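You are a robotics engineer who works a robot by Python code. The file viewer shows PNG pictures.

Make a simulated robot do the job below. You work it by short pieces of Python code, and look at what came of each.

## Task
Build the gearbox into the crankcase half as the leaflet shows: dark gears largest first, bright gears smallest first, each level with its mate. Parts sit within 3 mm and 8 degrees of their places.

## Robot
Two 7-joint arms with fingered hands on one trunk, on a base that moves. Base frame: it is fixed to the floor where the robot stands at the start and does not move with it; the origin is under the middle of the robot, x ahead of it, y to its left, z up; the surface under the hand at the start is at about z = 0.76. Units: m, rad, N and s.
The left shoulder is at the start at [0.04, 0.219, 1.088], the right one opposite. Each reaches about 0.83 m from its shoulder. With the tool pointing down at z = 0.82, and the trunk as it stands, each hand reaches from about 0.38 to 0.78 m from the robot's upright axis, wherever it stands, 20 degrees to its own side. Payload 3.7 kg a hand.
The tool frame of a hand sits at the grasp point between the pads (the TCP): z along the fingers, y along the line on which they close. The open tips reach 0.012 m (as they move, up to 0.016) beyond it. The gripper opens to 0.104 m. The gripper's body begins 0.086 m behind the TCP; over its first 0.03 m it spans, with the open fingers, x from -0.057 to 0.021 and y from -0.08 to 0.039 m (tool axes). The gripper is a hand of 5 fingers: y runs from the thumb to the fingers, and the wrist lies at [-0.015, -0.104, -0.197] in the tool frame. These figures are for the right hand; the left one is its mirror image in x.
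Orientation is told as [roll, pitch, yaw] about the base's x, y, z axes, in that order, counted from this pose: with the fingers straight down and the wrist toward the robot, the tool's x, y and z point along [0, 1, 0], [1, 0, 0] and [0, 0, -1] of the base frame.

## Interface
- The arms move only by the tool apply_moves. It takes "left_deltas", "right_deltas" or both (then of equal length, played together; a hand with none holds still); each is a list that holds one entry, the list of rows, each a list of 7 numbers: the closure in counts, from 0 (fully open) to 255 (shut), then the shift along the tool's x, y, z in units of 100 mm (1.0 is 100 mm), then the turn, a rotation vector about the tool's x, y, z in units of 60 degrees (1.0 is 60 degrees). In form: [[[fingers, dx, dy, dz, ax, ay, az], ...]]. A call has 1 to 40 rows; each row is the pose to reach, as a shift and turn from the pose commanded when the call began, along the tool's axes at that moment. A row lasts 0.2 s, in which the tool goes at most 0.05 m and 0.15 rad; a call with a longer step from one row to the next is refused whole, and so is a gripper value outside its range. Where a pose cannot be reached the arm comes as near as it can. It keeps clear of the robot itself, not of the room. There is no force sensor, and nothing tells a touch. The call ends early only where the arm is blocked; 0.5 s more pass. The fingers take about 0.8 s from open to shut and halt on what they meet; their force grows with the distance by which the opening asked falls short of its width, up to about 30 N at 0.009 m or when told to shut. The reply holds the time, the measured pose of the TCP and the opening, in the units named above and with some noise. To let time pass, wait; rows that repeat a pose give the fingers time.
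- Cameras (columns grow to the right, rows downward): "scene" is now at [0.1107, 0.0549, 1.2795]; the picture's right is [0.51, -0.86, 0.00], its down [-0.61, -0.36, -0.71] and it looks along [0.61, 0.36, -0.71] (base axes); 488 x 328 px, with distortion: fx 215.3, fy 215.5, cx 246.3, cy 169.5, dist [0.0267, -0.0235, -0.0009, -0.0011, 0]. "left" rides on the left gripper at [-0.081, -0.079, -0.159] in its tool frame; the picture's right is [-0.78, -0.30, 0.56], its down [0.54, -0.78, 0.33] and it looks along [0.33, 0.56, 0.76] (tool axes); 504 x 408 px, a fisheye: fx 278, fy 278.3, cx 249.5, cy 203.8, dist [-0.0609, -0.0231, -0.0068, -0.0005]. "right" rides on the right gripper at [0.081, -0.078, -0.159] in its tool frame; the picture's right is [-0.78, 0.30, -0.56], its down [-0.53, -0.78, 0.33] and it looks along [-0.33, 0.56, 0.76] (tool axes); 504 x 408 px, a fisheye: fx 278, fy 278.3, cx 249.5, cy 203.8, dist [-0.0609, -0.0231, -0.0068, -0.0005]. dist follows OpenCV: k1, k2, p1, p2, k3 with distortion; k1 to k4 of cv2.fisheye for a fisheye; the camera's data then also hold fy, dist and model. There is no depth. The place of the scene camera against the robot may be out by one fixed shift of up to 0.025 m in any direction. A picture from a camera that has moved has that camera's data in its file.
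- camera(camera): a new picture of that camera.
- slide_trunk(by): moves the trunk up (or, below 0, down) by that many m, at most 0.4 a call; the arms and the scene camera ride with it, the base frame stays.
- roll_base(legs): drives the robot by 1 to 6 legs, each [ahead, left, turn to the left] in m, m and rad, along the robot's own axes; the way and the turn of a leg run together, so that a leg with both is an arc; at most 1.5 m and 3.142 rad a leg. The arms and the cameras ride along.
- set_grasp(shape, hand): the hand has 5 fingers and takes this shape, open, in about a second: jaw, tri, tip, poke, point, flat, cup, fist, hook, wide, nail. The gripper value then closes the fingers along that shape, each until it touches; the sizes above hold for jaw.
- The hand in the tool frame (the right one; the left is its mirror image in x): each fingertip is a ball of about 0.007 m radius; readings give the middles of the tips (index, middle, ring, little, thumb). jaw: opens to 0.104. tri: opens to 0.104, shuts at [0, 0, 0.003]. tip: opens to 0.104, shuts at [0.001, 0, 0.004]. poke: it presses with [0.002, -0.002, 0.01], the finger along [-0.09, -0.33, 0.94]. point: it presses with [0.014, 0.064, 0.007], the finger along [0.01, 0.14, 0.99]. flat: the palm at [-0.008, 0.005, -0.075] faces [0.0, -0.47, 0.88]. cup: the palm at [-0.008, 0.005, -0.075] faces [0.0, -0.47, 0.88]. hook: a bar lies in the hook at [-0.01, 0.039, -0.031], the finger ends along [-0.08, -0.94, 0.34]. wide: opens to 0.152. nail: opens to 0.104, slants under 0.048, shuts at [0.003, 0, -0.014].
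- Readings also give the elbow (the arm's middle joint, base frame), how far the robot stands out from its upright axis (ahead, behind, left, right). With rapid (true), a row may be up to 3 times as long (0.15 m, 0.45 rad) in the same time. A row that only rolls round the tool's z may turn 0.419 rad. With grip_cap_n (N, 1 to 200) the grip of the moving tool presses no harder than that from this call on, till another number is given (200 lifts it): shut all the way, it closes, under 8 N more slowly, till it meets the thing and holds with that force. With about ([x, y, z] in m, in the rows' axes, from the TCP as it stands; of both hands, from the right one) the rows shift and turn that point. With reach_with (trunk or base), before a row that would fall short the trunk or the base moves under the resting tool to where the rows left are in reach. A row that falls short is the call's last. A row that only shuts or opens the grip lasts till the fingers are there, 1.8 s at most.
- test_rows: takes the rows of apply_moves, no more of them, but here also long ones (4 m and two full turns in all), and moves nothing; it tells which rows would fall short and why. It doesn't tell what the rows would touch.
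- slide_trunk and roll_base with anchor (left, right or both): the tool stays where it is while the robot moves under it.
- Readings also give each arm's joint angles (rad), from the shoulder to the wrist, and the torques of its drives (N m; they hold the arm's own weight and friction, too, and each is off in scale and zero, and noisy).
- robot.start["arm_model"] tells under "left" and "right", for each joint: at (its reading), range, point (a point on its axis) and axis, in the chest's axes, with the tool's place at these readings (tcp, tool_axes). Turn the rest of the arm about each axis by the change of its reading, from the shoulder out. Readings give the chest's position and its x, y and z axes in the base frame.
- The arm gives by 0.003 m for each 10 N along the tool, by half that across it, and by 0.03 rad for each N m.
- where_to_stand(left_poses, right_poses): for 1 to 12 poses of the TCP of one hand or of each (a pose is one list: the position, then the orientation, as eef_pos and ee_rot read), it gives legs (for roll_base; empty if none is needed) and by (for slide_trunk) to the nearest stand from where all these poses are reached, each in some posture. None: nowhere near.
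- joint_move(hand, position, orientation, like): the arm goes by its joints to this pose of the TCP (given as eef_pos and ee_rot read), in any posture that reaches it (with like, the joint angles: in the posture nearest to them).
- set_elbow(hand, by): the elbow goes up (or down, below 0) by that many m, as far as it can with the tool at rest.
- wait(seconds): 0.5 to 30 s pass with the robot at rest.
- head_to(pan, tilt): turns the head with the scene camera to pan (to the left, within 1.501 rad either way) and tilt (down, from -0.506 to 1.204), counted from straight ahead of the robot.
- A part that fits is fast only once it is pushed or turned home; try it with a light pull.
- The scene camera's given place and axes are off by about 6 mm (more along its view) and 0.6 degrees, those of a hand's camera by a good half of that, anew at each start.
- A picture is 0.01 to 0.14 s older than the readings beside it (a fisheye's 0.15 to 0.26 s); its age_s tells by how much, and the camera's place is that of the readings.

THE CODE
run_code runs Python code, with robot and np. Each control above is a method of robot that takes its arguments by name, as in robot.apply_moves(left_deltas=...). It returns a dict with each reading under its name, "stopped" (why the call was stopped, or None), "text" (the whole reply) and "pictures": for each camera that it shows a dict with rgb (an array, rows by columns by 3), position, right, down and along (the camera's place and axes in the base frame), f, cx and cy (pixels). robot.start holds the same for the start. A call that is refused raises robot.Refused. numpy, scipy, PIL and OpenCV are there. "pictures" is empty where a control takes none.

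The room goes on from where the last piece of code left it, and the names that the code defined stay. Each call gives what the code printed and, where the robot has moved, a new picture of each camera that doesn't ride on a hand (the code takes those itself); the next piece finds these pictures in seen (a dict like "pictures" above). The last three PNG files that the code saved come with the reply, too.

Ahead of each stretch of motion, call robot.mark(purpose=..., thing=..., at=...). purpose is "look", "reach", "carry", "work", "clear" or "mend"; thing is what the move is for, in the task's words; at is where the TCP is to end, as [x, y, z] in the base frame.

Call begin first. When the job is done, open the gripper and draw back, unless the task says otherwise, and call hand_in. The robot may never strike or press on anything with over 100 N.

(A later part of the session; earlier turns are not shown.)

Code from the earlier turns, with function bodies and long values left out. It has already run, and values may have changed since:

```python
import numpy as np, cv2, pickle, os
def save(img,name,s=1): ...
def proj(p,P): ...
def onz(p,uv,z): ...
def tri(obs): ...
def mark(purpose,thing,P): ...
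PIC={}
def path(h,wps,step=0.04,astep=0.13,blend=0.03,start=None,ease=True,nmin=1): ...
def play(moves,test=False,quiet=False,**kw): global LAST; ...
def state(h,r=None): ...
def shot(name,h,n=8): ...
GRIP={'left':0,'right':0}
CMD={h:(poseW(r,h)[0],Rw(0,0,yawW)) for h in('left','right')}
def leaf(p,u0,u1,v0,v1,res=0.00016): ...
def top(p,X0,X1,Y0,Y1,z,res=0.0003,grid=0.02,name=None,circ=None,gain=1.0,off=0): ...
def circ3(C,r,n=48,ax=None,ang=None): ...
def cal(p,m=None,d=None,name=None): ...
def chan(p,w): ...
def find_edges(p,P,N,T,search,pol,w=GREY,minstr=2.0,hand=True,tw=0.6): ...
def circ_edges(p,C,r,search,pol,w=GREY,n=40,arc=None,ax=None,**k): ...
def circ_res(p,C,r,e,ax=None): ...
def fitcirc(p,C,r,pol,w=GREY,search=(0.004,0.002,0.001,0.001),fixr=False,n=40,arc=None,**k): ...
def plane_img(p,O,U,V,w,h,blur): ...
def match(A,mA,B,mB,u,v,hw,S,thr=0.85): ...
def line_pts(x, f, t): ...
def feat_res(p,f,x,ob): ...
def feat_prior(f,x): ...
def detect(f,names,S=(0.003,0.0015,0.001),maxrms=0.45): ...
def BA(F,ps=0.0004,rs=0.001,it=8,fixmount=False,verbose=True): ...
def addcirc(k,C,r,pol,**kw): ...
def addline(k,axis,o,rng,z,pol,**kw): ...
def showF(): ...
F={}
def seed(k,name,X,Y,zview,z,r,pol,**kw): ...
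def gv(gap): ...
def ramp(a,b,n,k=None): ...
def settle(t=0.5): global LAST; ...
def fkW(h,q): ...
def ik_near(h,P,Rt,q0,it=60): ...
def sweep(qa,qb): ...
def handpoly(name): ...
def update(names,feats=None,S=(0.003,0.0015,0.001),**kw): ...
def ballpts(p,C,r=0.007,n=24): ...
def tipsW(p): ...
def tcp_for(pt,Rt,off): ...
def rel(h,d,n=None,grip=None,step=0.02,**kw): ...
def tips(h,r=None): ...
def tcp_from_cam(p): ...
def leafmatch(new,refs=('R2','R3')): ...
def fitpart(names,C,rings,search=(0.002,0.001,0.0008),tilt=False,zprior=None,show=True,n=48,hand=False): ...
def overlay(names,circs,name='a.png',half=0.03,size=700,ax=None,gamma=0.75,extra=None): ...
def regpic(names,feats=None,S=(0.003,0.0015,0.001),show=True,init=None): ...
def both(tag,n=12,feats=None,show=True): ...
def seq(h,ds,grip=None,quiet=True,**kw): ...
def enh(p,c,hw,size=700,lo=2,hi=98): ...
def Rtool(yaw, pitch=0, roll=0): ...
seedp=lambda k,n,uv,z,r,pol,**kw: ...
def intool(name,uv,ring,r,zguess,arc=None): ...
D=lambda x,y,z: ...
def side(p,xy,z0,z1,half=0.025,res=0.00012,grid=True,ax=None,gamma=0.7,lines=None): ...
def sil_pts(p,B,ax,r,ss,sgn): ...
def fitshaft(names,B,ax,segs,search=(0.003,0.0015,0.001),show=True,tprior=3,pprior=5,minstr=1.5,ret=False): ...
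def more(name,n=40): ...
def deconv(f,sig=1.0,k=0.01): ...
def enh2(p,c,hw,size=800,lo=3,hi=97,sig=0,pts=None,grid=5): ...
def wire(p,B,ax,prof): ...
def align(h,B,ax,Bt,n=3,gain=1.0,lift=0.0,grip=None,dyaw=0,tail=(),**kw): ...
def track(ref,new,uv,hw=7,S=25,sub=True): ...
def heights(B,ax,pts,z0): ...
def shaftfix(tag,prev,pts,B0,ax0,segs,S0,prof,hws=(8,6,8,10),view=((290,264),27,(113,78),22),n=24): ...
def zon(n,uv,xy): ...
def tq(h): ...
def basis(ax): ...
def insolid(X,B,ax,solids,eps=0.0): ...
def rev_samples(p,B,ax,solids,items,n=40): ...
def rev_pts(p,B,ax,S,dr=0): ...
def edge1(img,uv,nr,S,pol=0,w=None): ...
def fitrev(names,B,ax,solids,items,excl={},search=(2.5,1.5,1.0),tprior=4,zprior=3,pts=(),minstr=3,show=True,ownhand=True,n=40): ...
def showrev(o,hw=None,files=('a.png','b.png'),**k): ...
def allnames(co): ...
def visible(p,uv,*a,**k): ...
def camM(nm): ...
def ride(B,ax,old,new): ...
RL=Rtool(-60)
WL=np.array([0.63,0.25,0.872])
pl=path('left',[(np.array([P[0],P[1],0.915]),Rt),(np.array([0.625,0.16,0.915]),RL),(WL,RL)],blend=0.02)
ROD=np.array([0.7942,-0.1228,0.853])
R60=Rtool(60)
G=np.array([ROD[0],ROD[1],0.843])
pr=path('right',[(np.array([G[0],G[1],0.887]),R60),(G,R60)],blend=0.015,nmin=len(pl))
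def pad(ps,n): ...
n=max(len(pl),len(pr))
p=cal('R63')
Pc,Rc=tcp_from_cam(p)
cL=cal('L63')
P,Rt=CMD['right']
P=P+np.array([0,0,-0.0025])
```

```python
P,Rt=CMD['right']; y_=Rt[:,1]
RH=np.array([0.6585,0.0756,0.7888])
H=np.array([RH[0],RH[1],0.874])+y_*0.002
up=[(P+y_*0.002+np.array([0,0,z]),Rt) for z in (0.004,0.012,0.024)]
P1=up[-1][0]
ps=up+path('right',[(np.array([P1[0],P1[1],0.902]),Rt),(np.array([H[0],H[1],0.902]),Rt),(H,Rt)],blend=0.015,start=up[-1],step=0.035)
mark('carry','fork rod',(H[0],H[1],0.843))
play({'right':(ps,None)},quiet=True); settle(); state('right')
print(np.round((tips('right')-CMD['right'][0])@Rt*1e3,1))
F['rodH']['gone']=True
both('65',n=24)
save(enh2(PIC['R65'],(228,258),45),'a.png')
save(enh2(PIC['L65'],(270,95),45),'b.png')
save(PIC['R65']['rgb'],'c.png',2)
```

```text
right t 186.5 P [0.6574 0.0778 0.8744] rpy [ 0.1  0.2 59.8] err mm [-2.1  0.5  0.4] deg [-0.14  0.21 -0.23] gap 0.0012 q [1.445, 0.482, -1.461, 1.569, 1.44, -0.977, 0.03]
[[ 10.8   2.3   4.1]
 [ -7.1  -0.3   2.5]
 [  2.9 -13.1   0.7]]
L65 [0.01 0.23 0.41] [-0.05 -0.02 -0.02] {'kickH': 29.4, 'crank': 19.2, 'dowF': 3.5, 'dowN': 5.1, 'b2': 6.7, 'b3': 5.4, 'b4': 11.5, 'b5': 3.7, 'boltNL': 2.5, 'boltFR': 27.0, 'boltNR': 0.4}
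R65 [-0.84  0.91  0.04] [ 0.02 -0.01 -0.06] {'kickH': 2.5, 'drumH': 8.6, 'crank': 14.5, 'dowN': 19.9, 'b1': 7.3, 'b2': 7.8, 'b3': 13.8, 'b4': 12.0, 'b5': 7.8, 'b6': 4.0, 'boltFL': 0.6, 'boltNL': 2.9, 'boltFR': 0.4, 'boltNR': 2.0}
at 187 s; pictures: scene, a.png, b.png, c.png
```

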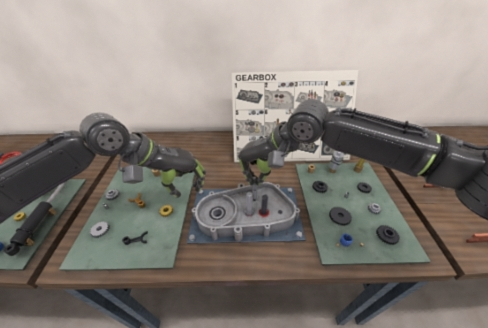

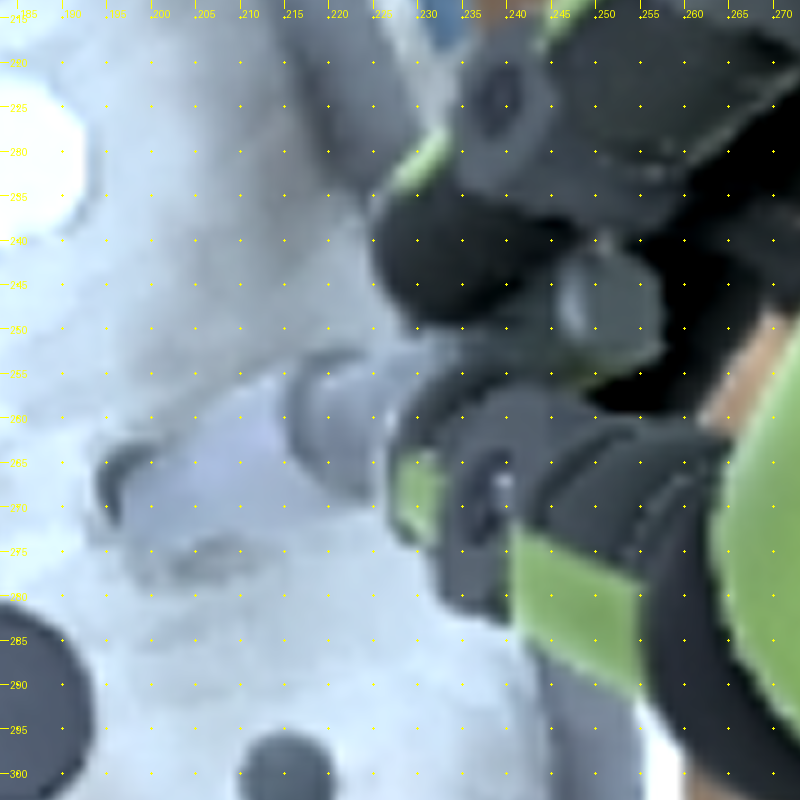

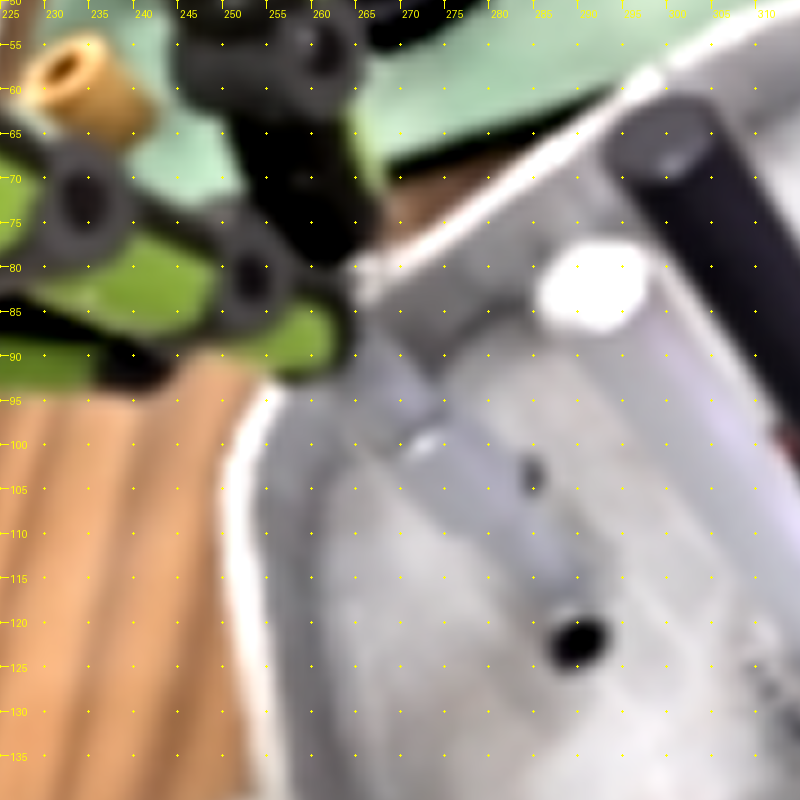

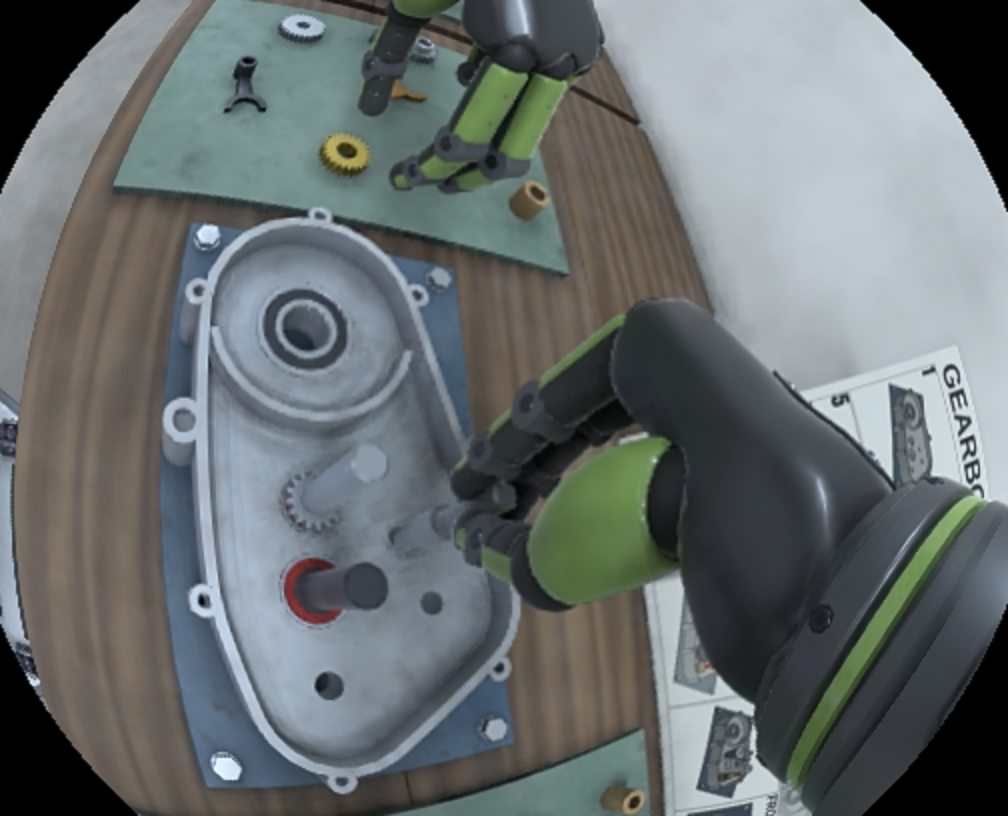

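```python
more('R65',40); more('L65',40)
def chroma(nm,c,hw,size=800,w=(-0.3,-0.7,1.0),pts=None):
    im=np.asarray(PIC[nm]['rgbf'],float); g=im@np.array(w); p=dict(PIC[nm]); g=g-g[int(c[1]-hw):int(c[1]+hw),int(c[0]-hw):int(c[0]+hw)].min()
    p['rgbf']=np.dstack([g]*3)*3; p['rgb']=np.clip(p['rgbf'],0,255).astype(np.uint8); return enh2(p,c,hw,size=size,pts=pts)
cR,cL=cal('R65'),cal('L65')
save(np.hstack([enh2(PIC['R65'],(213,265),24,size=600,lo=15,hi=99,pts=proj(cR,circ3(RH,0.0047,24))),chroma('R65',(213,265),24,600)]),'a.png')
save(np.hstack([enh2(PIC['L65'],(278,106),24,size=600,lo=15,hi=95,pts=proj(cL,circ3(RH,0.0047,24))),chroma('L65',(278,106),24,600)]),'b.png')
save(enh2(PIC['L65'],(255,72),24,size=700,lo=0,hi=60),'c.png')
```

```text
at 187 s; pictures: a.png, b.png, c.png
```

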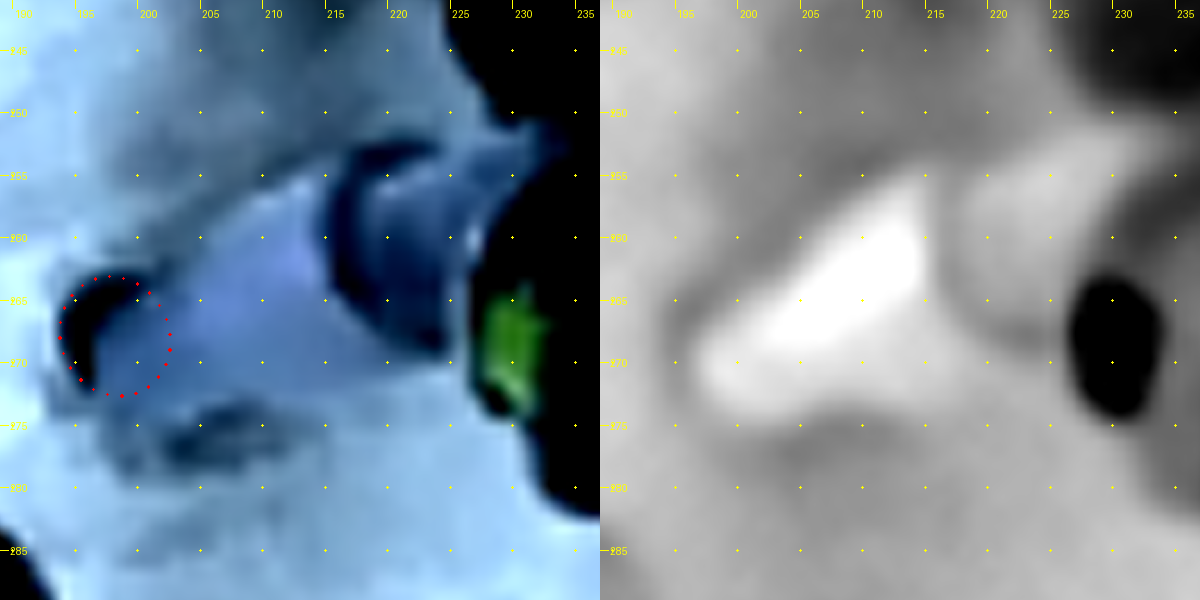

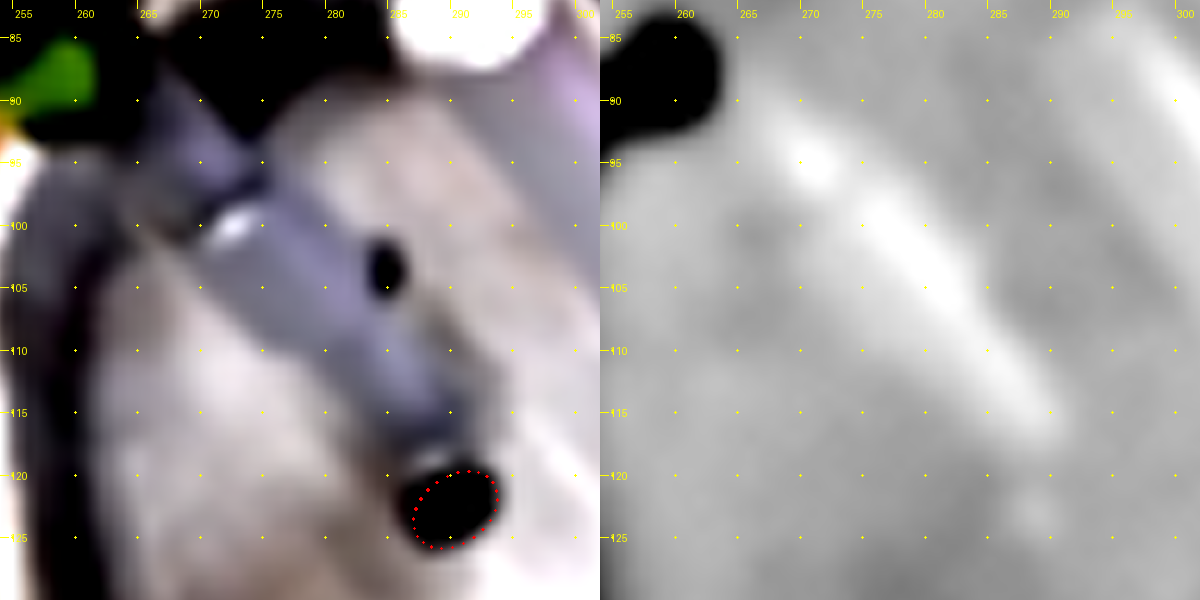

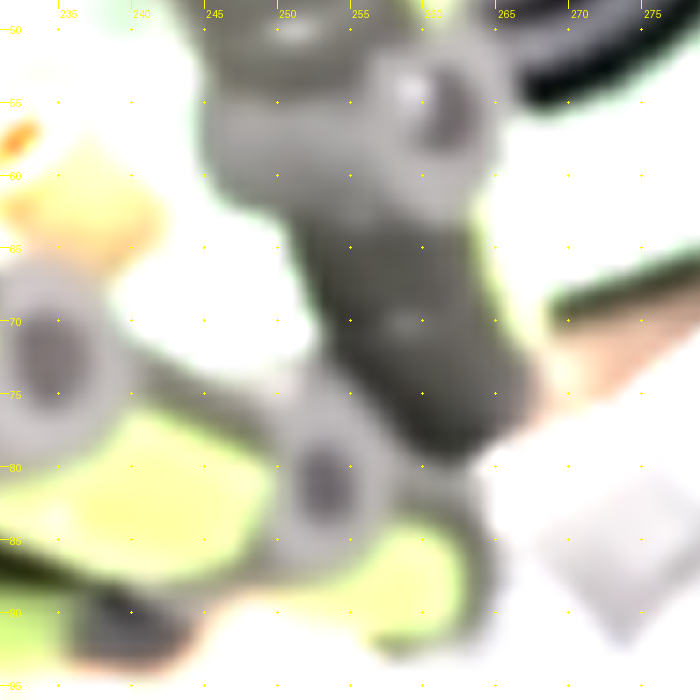

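```python
F['rodH']['gone']=False
regpic(['L65'],feats=['kickH','rodH','dowF','dowN','b2','b3','b4','b5','boltNL','boltNR','crank'])
regpic(['R65'],feats=['kickH','drumH','crank','dowN','b1','b2','b3','b4','b5','b6','boltFL','boltNL','boltFR','boltNR'])
cR,cL=cal('R65'),cal('L65')
for nm,k in (('L65','rodH'),('L65','kickH'),('R65','kickH'),('R65','drumH')):
    f_=fitcirc(cal(nm),np.r_[F[k]['x'][:2],0.7892],F[k]['x'][3],1,search=(0.002,0.001,0.001)); print(nm,k,np.round(f_['C']*1e3,2),round(f_['r']*1e3,2),f_['n'],round(f_['rms'],2))
Sh,res=tri([(cR,(222.3,261.0)),(cL,(271.3,97.3))]); print(np.round(Sh,4),res)
Bo,res=tri([(cR,(200.8,270.2)),(cL,(286.5,114.8))]); print(np.round(Bo,4),res)
Tp=onz(cR,(251.7,247.3),Sh[2]+0.043); print(np.round(Tp,4))
ax=(Tp-Bo)/np.linalg.norm(Tp-Bo); print(np.degrees(ax[:2]))
RODS=[(0,0.021,0.0045,0),(0.021,0.043,0.007,0),(0.043,0.086,0.0045,0)]
CH=(-0.3,-0.7,1.0)
RODI=[('c',0,0.0042,dict(pol=-1,w=CH)),('l',0.002,0.016,0.0045,dict(pol=-1,w=CH)),('l',0.022,0.041,0.007,dict(pol=-1,w=CH)),('c',0.043,0.0068,dict(inner=1,pics='R')),('c',0.086,0.0043,dict(inner=1,pics='R',pol=-1))]
o=fitrev(['L65','R65'],Bo,ax,RODS,RODI,{'R':[(225,255,245,285)],'L':[(281,99,288,108)]},search=(1.5,1.0,1.0),minstr=0.6,pts=[('L65',(271.3,97.3),0.043,0.7)])
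print(np.round((o['B']-RH)*1e3,2))
showrev(o,lo=10,hi=95)
```

```text
L65 [-0.01  0.32  0.36] [-0.07 -0.04 -0.04] {'kickH': 30.7, 'rodH': 1.5, 'dowF': 4.3, 'dowN': 5.3, 'b2': 6.9, 'b3': 5.4, 'b4': 11.4, 'b5': 2.5, 'boltNL': 2.4, 'boltNR': 0.3, 'crank': 18.0}
R65 [-0.84  0.91  0.04] [ 0.02 -0.01 -0.06] {'kickH': 2.5, 'drumH': 8.6, 'crank': 14.5, 'dowN': 19.9, 'b1': 7.4, 'b2': 7.8, 'b3': 13.9, 'b4': 12.1, 'b5': 7.8, 'b6': 4.0, 'boltFL': 0.6, 'boltNL': 2.9, 'boltFR': 0.4, 'boltNR': 2.0}
L65 rodH [658.77  75.17 789.2 ] 4.21 40 0.06
L65 kickH [614.71   5.93 789.2 ] 6.19 40 0.11
R65 kickH [614.81   6.42 789.2 ] 6.87 40 0.09
R65 drumH [672.64  41.62 789.2 ] 5.88 40 0.16
[0.6565 0.0747 0.8399] [[-0.7, 0.1], [-0.5, -0.0]]
[0.6564 0.0722 0.8012] [[1.2, -0.2], [0.9, -0.0]]
[0.6565 0.0774 0.8829]
[0.0479584  3.65896838]
B [0.65649 0.07194 0.79973] tilt deg [-1.05  3.9 ] sd mm [0.12 0.1  0.29] [0.19 0.14] {'L65': (39, 52), 'R65': (84, 95)} dr [-0.1, -0.1, -0.3, -0.0, -0.0, 0.0, 0.1, 0.3, 0.1, 0.2]
[-2.01 -3.66 10.93]
at 187 s; pictures: a.png, b.png
```

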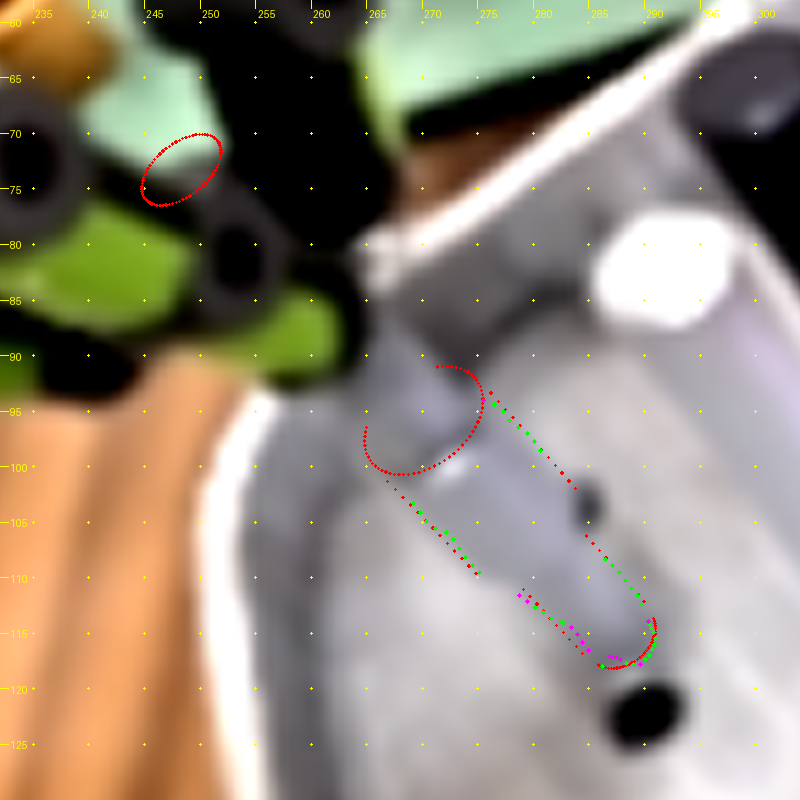

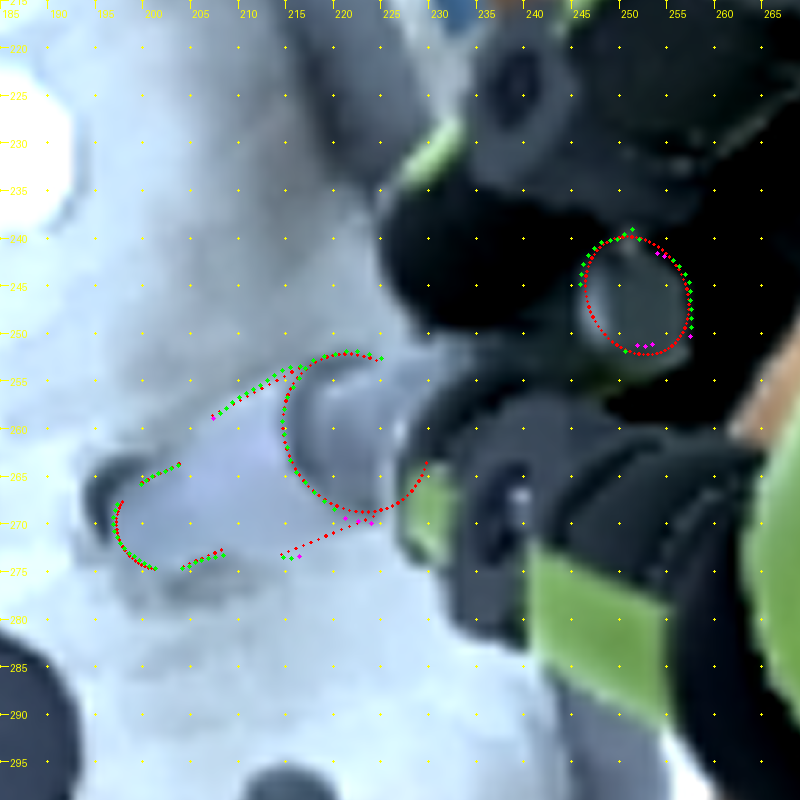

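```python
oB=o
align('right',o['B'],o['ax'],RH+np.array([0,0,0.004]),n=3)
shot('L66','left',60); shot('R66','right',60)
FL=['kickH','dowF','dowN','b2','b3','b4','b5','boltNL','boltNR','crank']; FR=['kickH','drumH','crank','dowN','b1','b2','b3','b4','b5','b6','boltFL','boltNL','boltFR','boltNR']
regpic(['L66'],feats=FL,show=False); regpic(['R66'],feats=FR,show=False)
Bp,axp=ride(oB['B'],oB['ax'],'R65','R66'); print(np.round((Bp-RH)*1e3,2),np.round(np.degrees(axp[:2]),2))
print(track('R65','R66',(252,247),hw=8,S=4),track('R65','R66',(219,261),hw=7,S=5))
RODS=[(0,0.0205,0.0045,0),(0.0205,0.042,0.007,0),(0.042,0.0845,0.0045,0)]
RODI=[('l',0.005,0.016,0.0045,dict(pol=-1,w=CH)),('l',0.022,0.040,0.007,dict(pol=-1,w=CH)),('c',0.042,0.0068,dict(inner=1,pics='R')),('c',0.0845,0.0045,dict(inner=1,pics='R',pol=-1))]
o=fitrev(['L66','R66'],Bp,axp,RODS,RODI,{'R':[(225,255,245,285)],'L':[(281,99,288,108)]},search=(1.5,1.0,1.0),minstr=0.6,zprior=0.7)
print(np.round((o['B']-RH)*1e3,2))
showrev(o,lo=10,hi=95)
save(np.hstack([enh2(PIC['R66'],(213,265),24,size=600,lo=5,hi=99),enh2(PIC['L66'],(281,110),24,size=600,lo=5,hi=95)]),'c.png')
```

```text
right t 188.0 P [0.6617 0.0753 0.8676] rpy [ 2.8 -2.5 59.8] err mm [-1.2 -0.6  0.4] deg [-0.31  0.13 -0.11] gap 0.0012 q [1.398, 0.503, -1.431, 1.541, 1.491, -0.93, -0.037]
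[ 1.43 -0.8   3.6 ] [0.09 0.04]
(array([252.07468668, 247.0125225 ]), 0.95) (array([218.91864347, 261.61698148]), 0.95)
B [0.66018 0.0745  0.79171] tilt deg [ 0.83 -0.  ] sd mm [0.17 0.11 0.46] [0.3  0.17] {'L66': (25, 31), 'R66': (68, 86)} dr [-0.1, -0.4, -0.0, -0.0, -0.1, 0.3, -0.2, 0.5]
[ 1.68 -1.1   2.91]
at 188 s; pictures: scene, a.png, b.png, c.png
```

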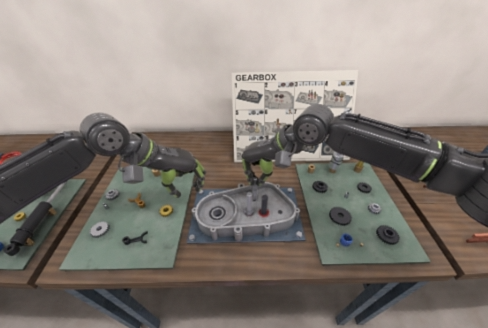

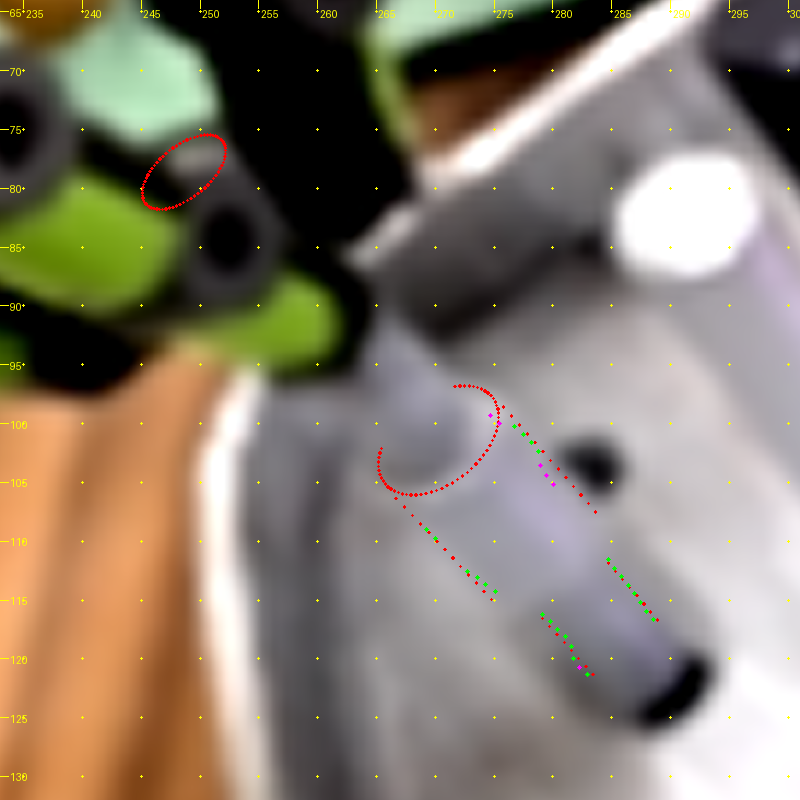

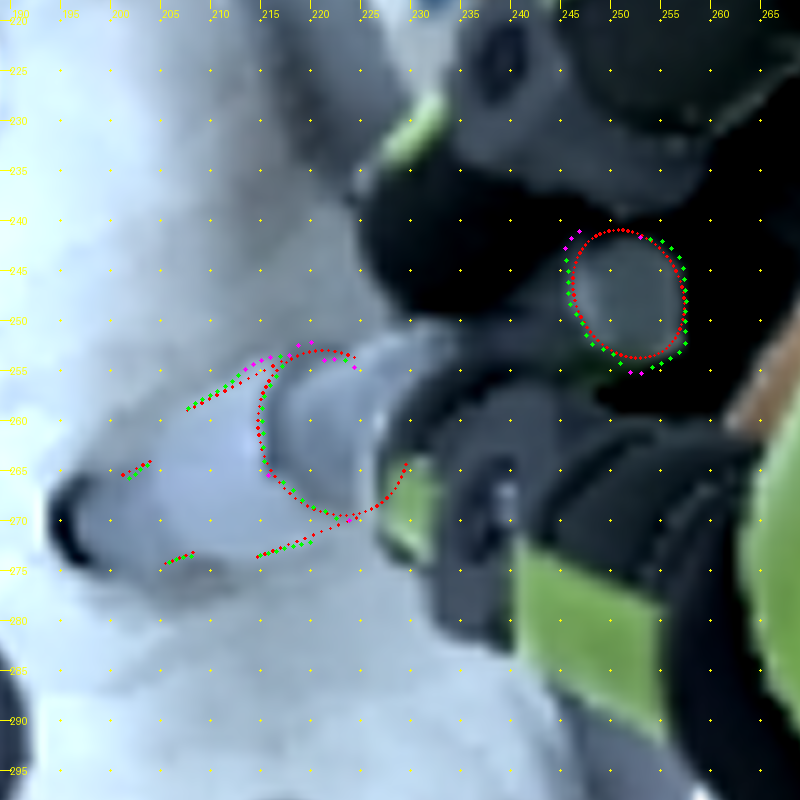

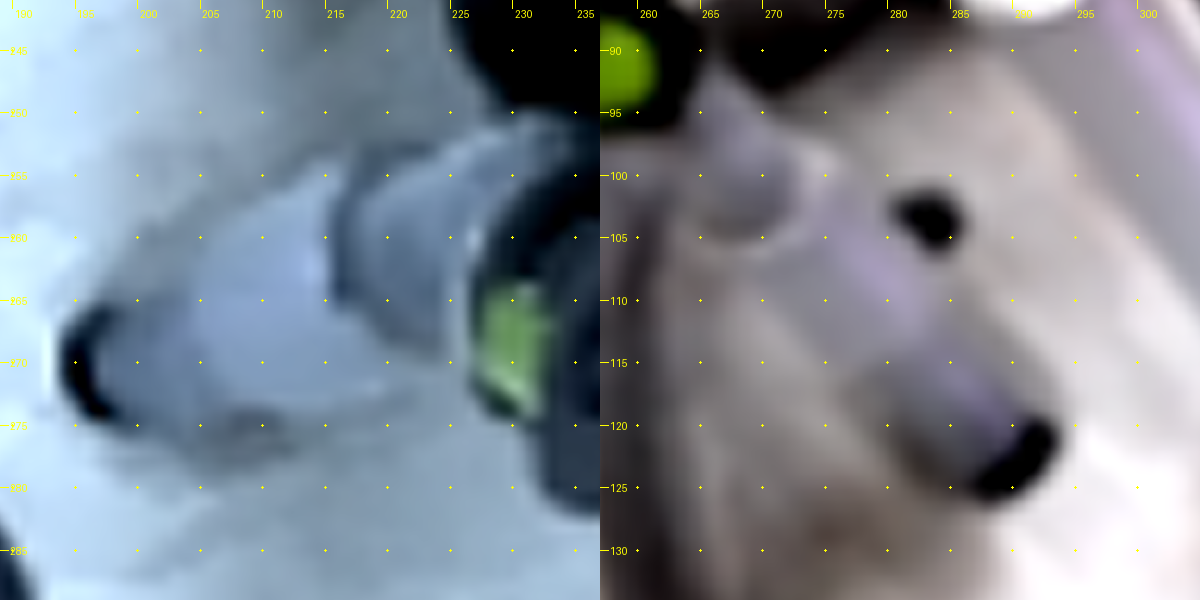

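```python
print(tq('right'))
seq('right',[[-1.5,0.8,-0.5],[-1.5,0.8,-3],[-1.5,0.8,-6],[-1.5,0.8,-9]])
print(tq('right'))
shot('L67','left',24); shot('R67','right',24)
regpic(['L67'],feats=FL,show=False); regpic(['R67'],feats=FR,show=False)
Bp,axp=ride(o['B'],o['ax'],'R66','R67'); print(np.round((Bp-RH)*1e3,2),np.round(np.degrees(axp[:2]),2))
print(track('R66','R67',(252,247),hw=8,S=6),track('R66','R67',(219,261),hw=7,S=6))
save(np.hstack([enh2(PIC['R67'],(225,260),34,size=600,lo=5,hi=99),enh2(PIC['L67'],(275,105),30,size=600,lo=5,hi=95)]),'c.png')
```

```text
{'right_joint torques': [17.2, -0.1, 7.5, 1.7, 0.1, 0.8, -0.0]}
right t 189.6 P [0.6599 0.0767 0.859 ] rpy [ 2.8 -2.5 59.8] err mm [-1.4 -0.1  0.8] deg [-0.31  0.13 -0.11] gap 0.0012 q [1.382, 0.503, -1.436, 1.546, 1.473, -0.916, -0.031]
{'right_joint torques': [17.5, 0.5, 7.7, 1.4, 0.0, 0.8, -0.1]}
[-0.39 -0.24 -5.91] [ 0.8  -0.03]
(array([252.0454438 , 246.91122935]), 0.99) (array([219.27056873, 261.1026926 ]), 0.81)
at 190 s; pictures: scene, c.png
```

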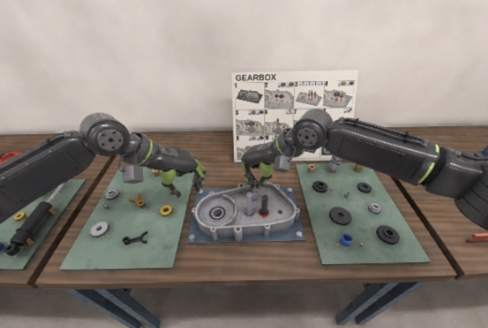

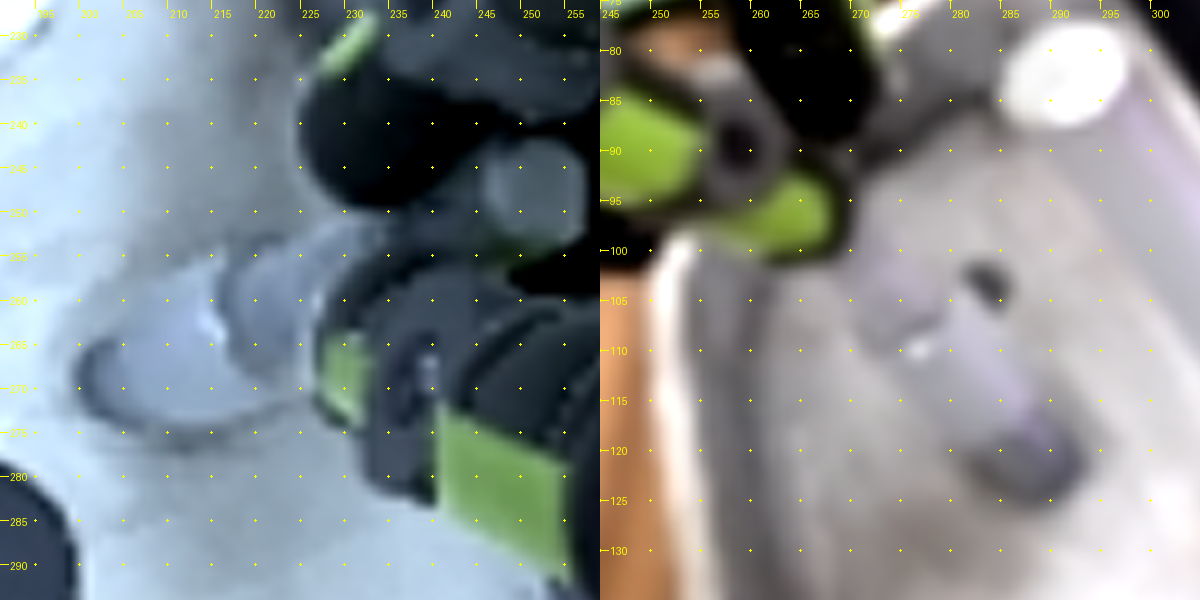

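```python
seq('right',[[0,0,-5],[0,0,-10],[0,0,-13.5],[0,0,-15.5]])
print(tq('right'))
shot('L68','left',24); shot('R68','right',24)
regpic(['L68'],feats=FL,show=False); regpic(['R68'],feats=FR,show=False)
Bp,axp=ride(o['B'],o['ax'],'R66','R68'); print(np.round((Bp-RH)*1e3,2),np.round(np.degrees(axp[:2]),2))
print(track('R67','R68',(252,247),hw=8,S=6),track('R67','R68',(219,261),hw=7,S=6))
save(np.hstack([enh2(PIC['R68'],(228,258),34,size=600,lo=5,hi=99),enh2(PIC['L68'],(275,105),30,size=600,lo=5,hi=95)]),'c.png')
```

```text
right t 191.2 P [0.6611 0.077  0.8417] rpy [ 2.8 -2.5 59.8] err mm [-0.3  0.3 -1. ] deg [-0.31  0.13 -0.11] gap 0.0012 q [1.353, 0.499, -1.443, 1.532, 1.457, -0.894, -0.044]
{'right_joint torques': [17.1, 0.8, 7.6, 1.6, -0.1, 0.8, -0.1]}
[  0.17  -0.14 -21.72] [ 0.79 -0.03]
(array([252.02393333, 246.88062002]), 0.97) (array([218.11111788, 261.34734288]), 0.77)
at 191 s; pictures: scene, c.png
```

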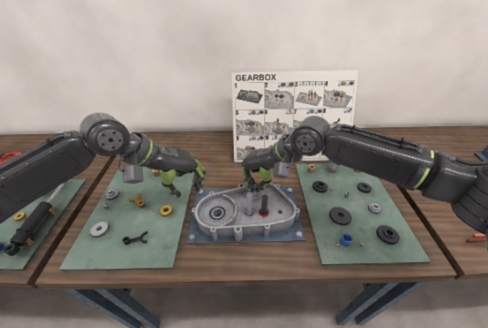

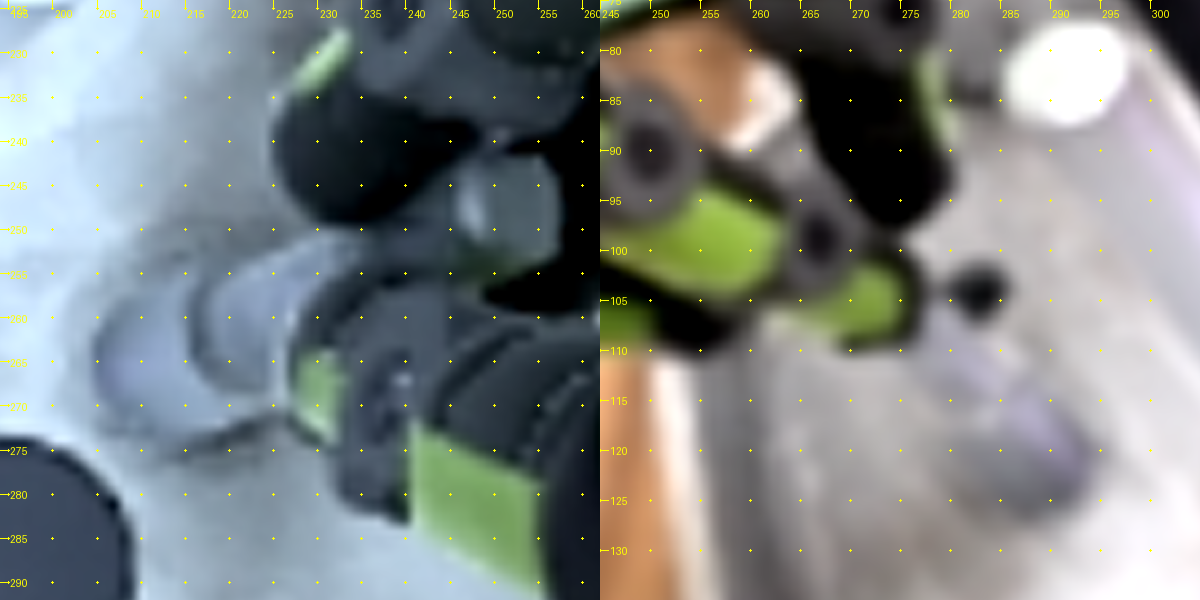

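```python
P,Rt=CMD['right']
mark('clear','fork rod',P+np.array([0,0,0.06]))
play({'right':([(P,Rt),(P+np.array([0,0,0.002]),Rt)],[gv(0.020),gv(0.028)])},quiet=True)
KICK=np.array([0.7947,-0.2838,0.8713]); R45=Rtool(45); G=np.array([KICK[0],KICK[1],0.859])
ps=path('right',[(np.array([P[0],P[1],0.912]),Rt),(np.array([G[0],G[1],0.915]),R45),(G,R45)],blend=0.018)
print(np.round([p[0] for p in ps],3))
mark('reach','kick shaft',G)
n=len(ps)
play({'right':(ps,[gv(0.028)]*2+ramp(gv(0.028),gv(0.044),n-2,4))},quiet=True); settle(); state('right')
shot('L69','left',16); shot('R69','right',10); regpic(['L69'],feats=FL,show=False)
save(enh2(PIC['L69'],(295,95),45,lo=2,hi=98),'a.png')
save(PIC['R69']['rgb'],'b.png',2)
save(enh2(PIC['R69'],(235,255),55),'c.png')
```

```text
[[ 0.661  0.077  0.864]
 [ 0.662  0.076  0.901]
 [ 0.671  0.051  0.912]
 [ 0.684  0.015  0.913]
 [ 0.698 -0.021  0.913]
 [ 0.711 -0.057  0.913]
 [ 0.724 -0.093  0.913]
 [ 0.737 -0.129  0.914]
 [ 0.751 -0.165  0.914]
 [ 0.764 -0.201  0.914]
 [ 0.777 -0.237  0.915]
 [ 0.79  -0.272  0.914]
 [ 0.795 -0.284  0.889]
 [ 0.795 -0.284  0.868]
 [ 0.795 -0.284  0.859]]
right t 197.2 P [ 0.7935 -0.2853  0.8565] rpy [ 0.   0.  45.2] err mm [-1.2 -1.5 -2.5] deg [0.   0.   0.22] gap 0.0432 q [1.426, 0.572, -1.19, 0.412, 1.806, -1.234, -1.079]
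at 197 s; pictures: scene, a.png, b.png, c.png
```

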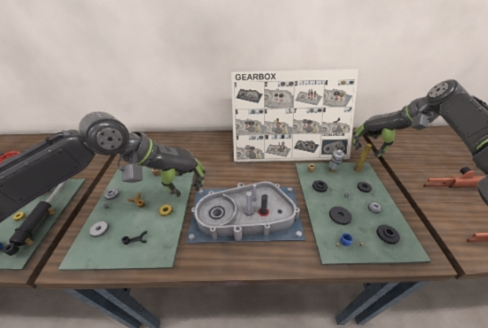

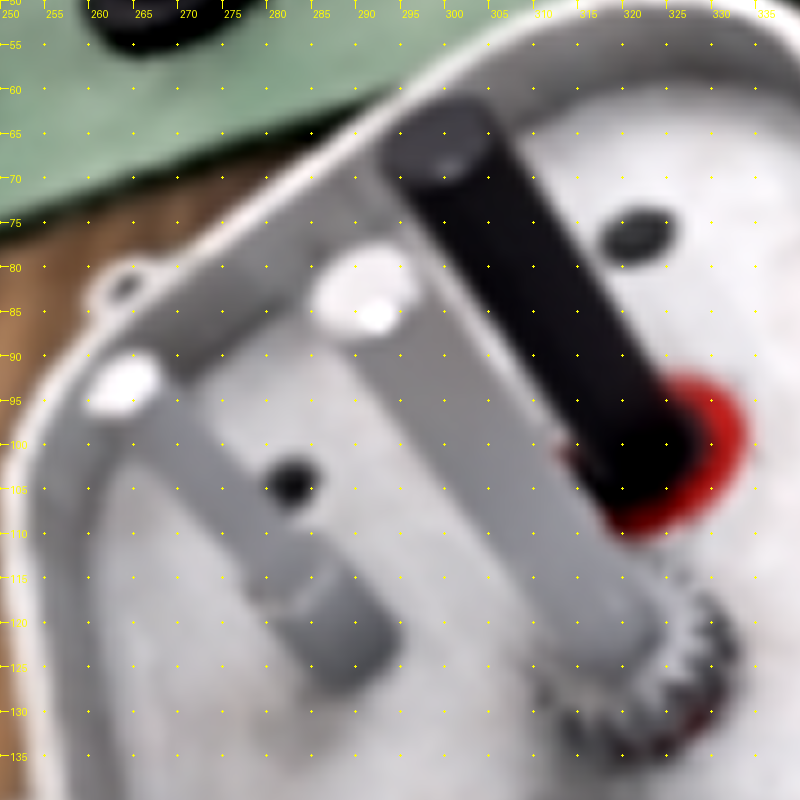

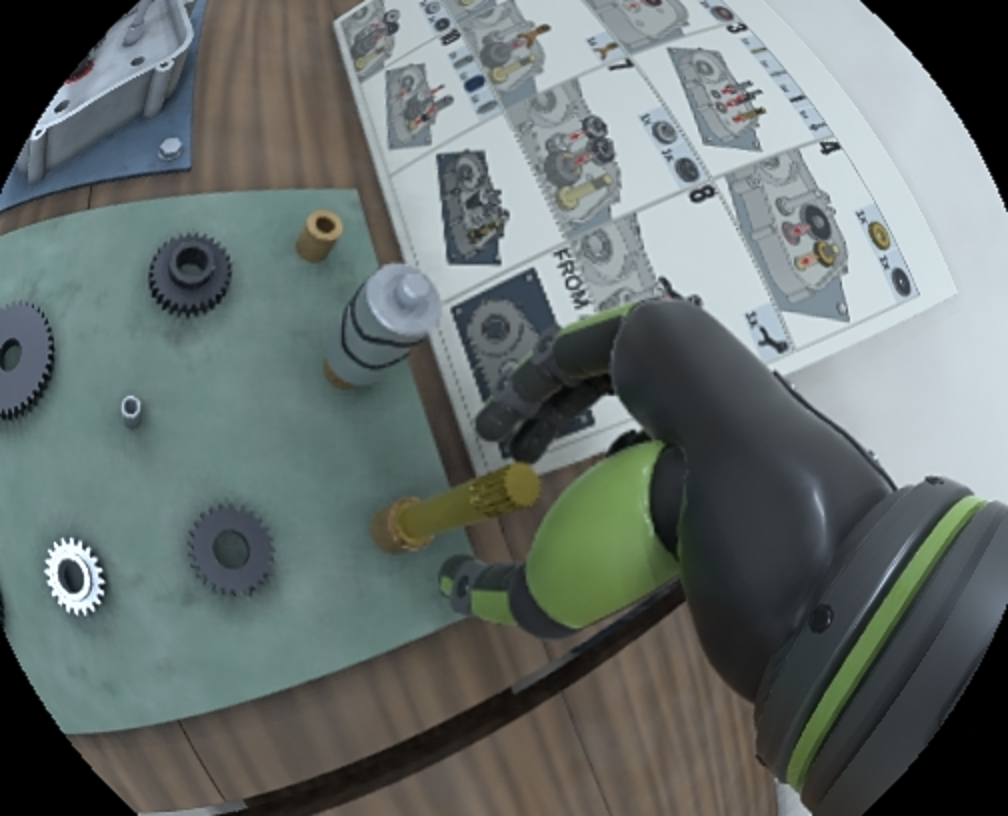

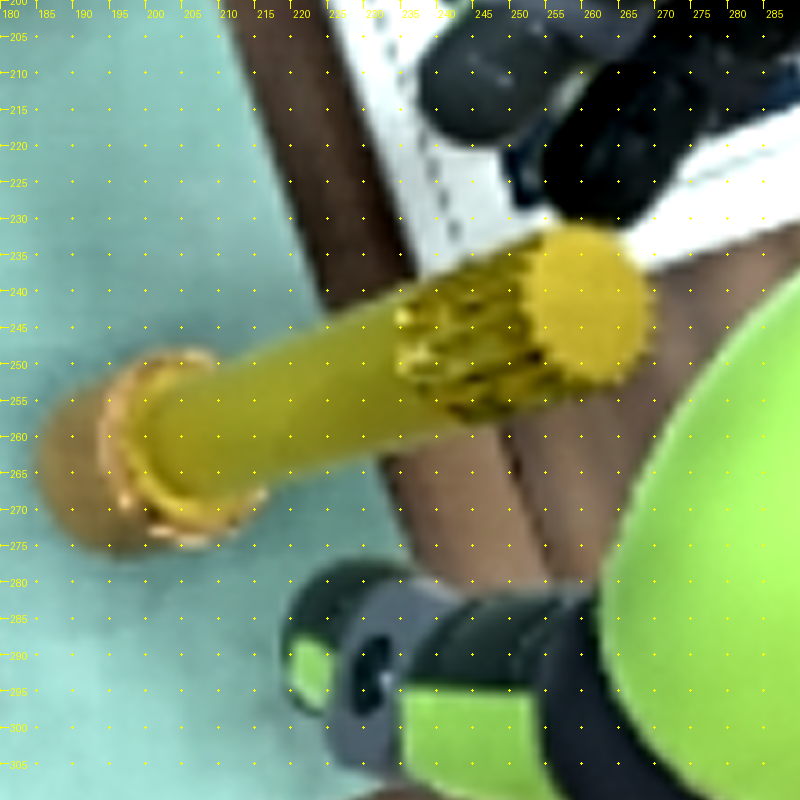

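```python
p=cal('R69'); Pc,Rc=tcp_from_cam(p); print(np.round(Pc,4),np.round((Pc-CMD['right'][0])*1e3,1))
for uv,z in (((260.8,241.8),0.8713),((206,261),0.790)):
    X=onz(p,uv,z); print(np.round(X,4), np.round((X-Pc)@Rc*1e3,1))
KS=[(0,0.021,0.0065,0),(0.021,0.023,0.0095,0),(0.023,0.1045,0.007,0)]
KI=[('c',0.023,0.0095,dict(inner=1,free=1,w=(0,1,-1),pol=-1)),('l',0.03,0.07,0.007,dict(free=1,w=(0.5,0.5,-1),pol=-1)),('c',0.1045,0.007,dict(inner=1,free=1,w=(0.5,0.5,-1),pol=-1))]
o=fitrev(['R69'],[KICK[0],KICK[1],0.767],[0,0,1],KS,KI,search=(4,2,1),zprior=0.3,tprior=1)
print(np.round((o['B']+o['ax']*0.09-Pc)@Rc*1e3,1))
showrev(o)
print(zon('L69',(263.6,93.2),RH[:2]))
```

```text
[ 0.7946 -0.2858  0.8581] [-0.1 -2.  -0.9]
[ 0.7983 -0.2839  0.8713] [ -1.3   4.1 -13.2]
[ 0.7964 -0.2836  0.79  ] [ 0.4  2.9 68.1]
B [ 0.79811 -0.28354  0.76698] tilt deg [ 0.15 -0.09] sd mm [0.23 0.1  0.3 ] [0.14 0.09] {'R69': (107, 117)} dr [1.4, 0.6, 0.5]
[-1.2  4.2  1.1]
(np.float64(62.2), np.float64(0.38))
at 197 s; pictures: a.png
```

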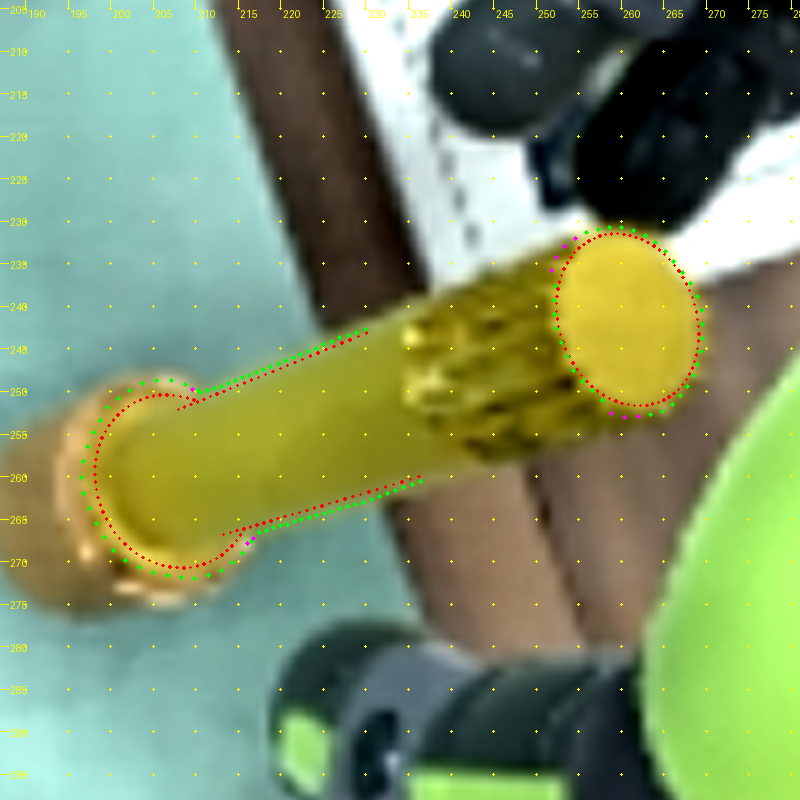

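```python
P,Rt=CMD['right']; P=P+Rt@np.array([-0.0005,0.005,-0.001])
play({'right':([(P,Rt),(P,Rt),(P,Rt)],[gv(0.036),gv(0.03),255])},quiet=True,grip_cap_n=9); settle(); state('right')
print(np.round((tips('right')-P)@Rt*1e3,1))
shot('R70','right',10)
p=cal('R70'); Pc,Rc=tcp_from_cam(p)
KS=[(0,0.021,0.0065,0),(0.021,0.023,0.010,0),(0.023,0.1045,0.0075,0)]
save(enh2(PIC['R70'],(232,255),48),'c.png')
```

```text
right t 200.4 P [ 0.796  -0.2816  0.8578] rpy [ 0.   0.  45.2] err mm [-2.6 -0.9 -2.2] deg [0.   0.   0.22] gap 0.0056 q [1.442, 0.539, -1.189, 0.353, 1.803, -1.243, -1.101]
[[ 10.8   8.    7.1]
 [ -6.9   6.8   6. ]
 [  0.8 -14.9   4.8]]
at 200 s; pictures: scene, c.png
```

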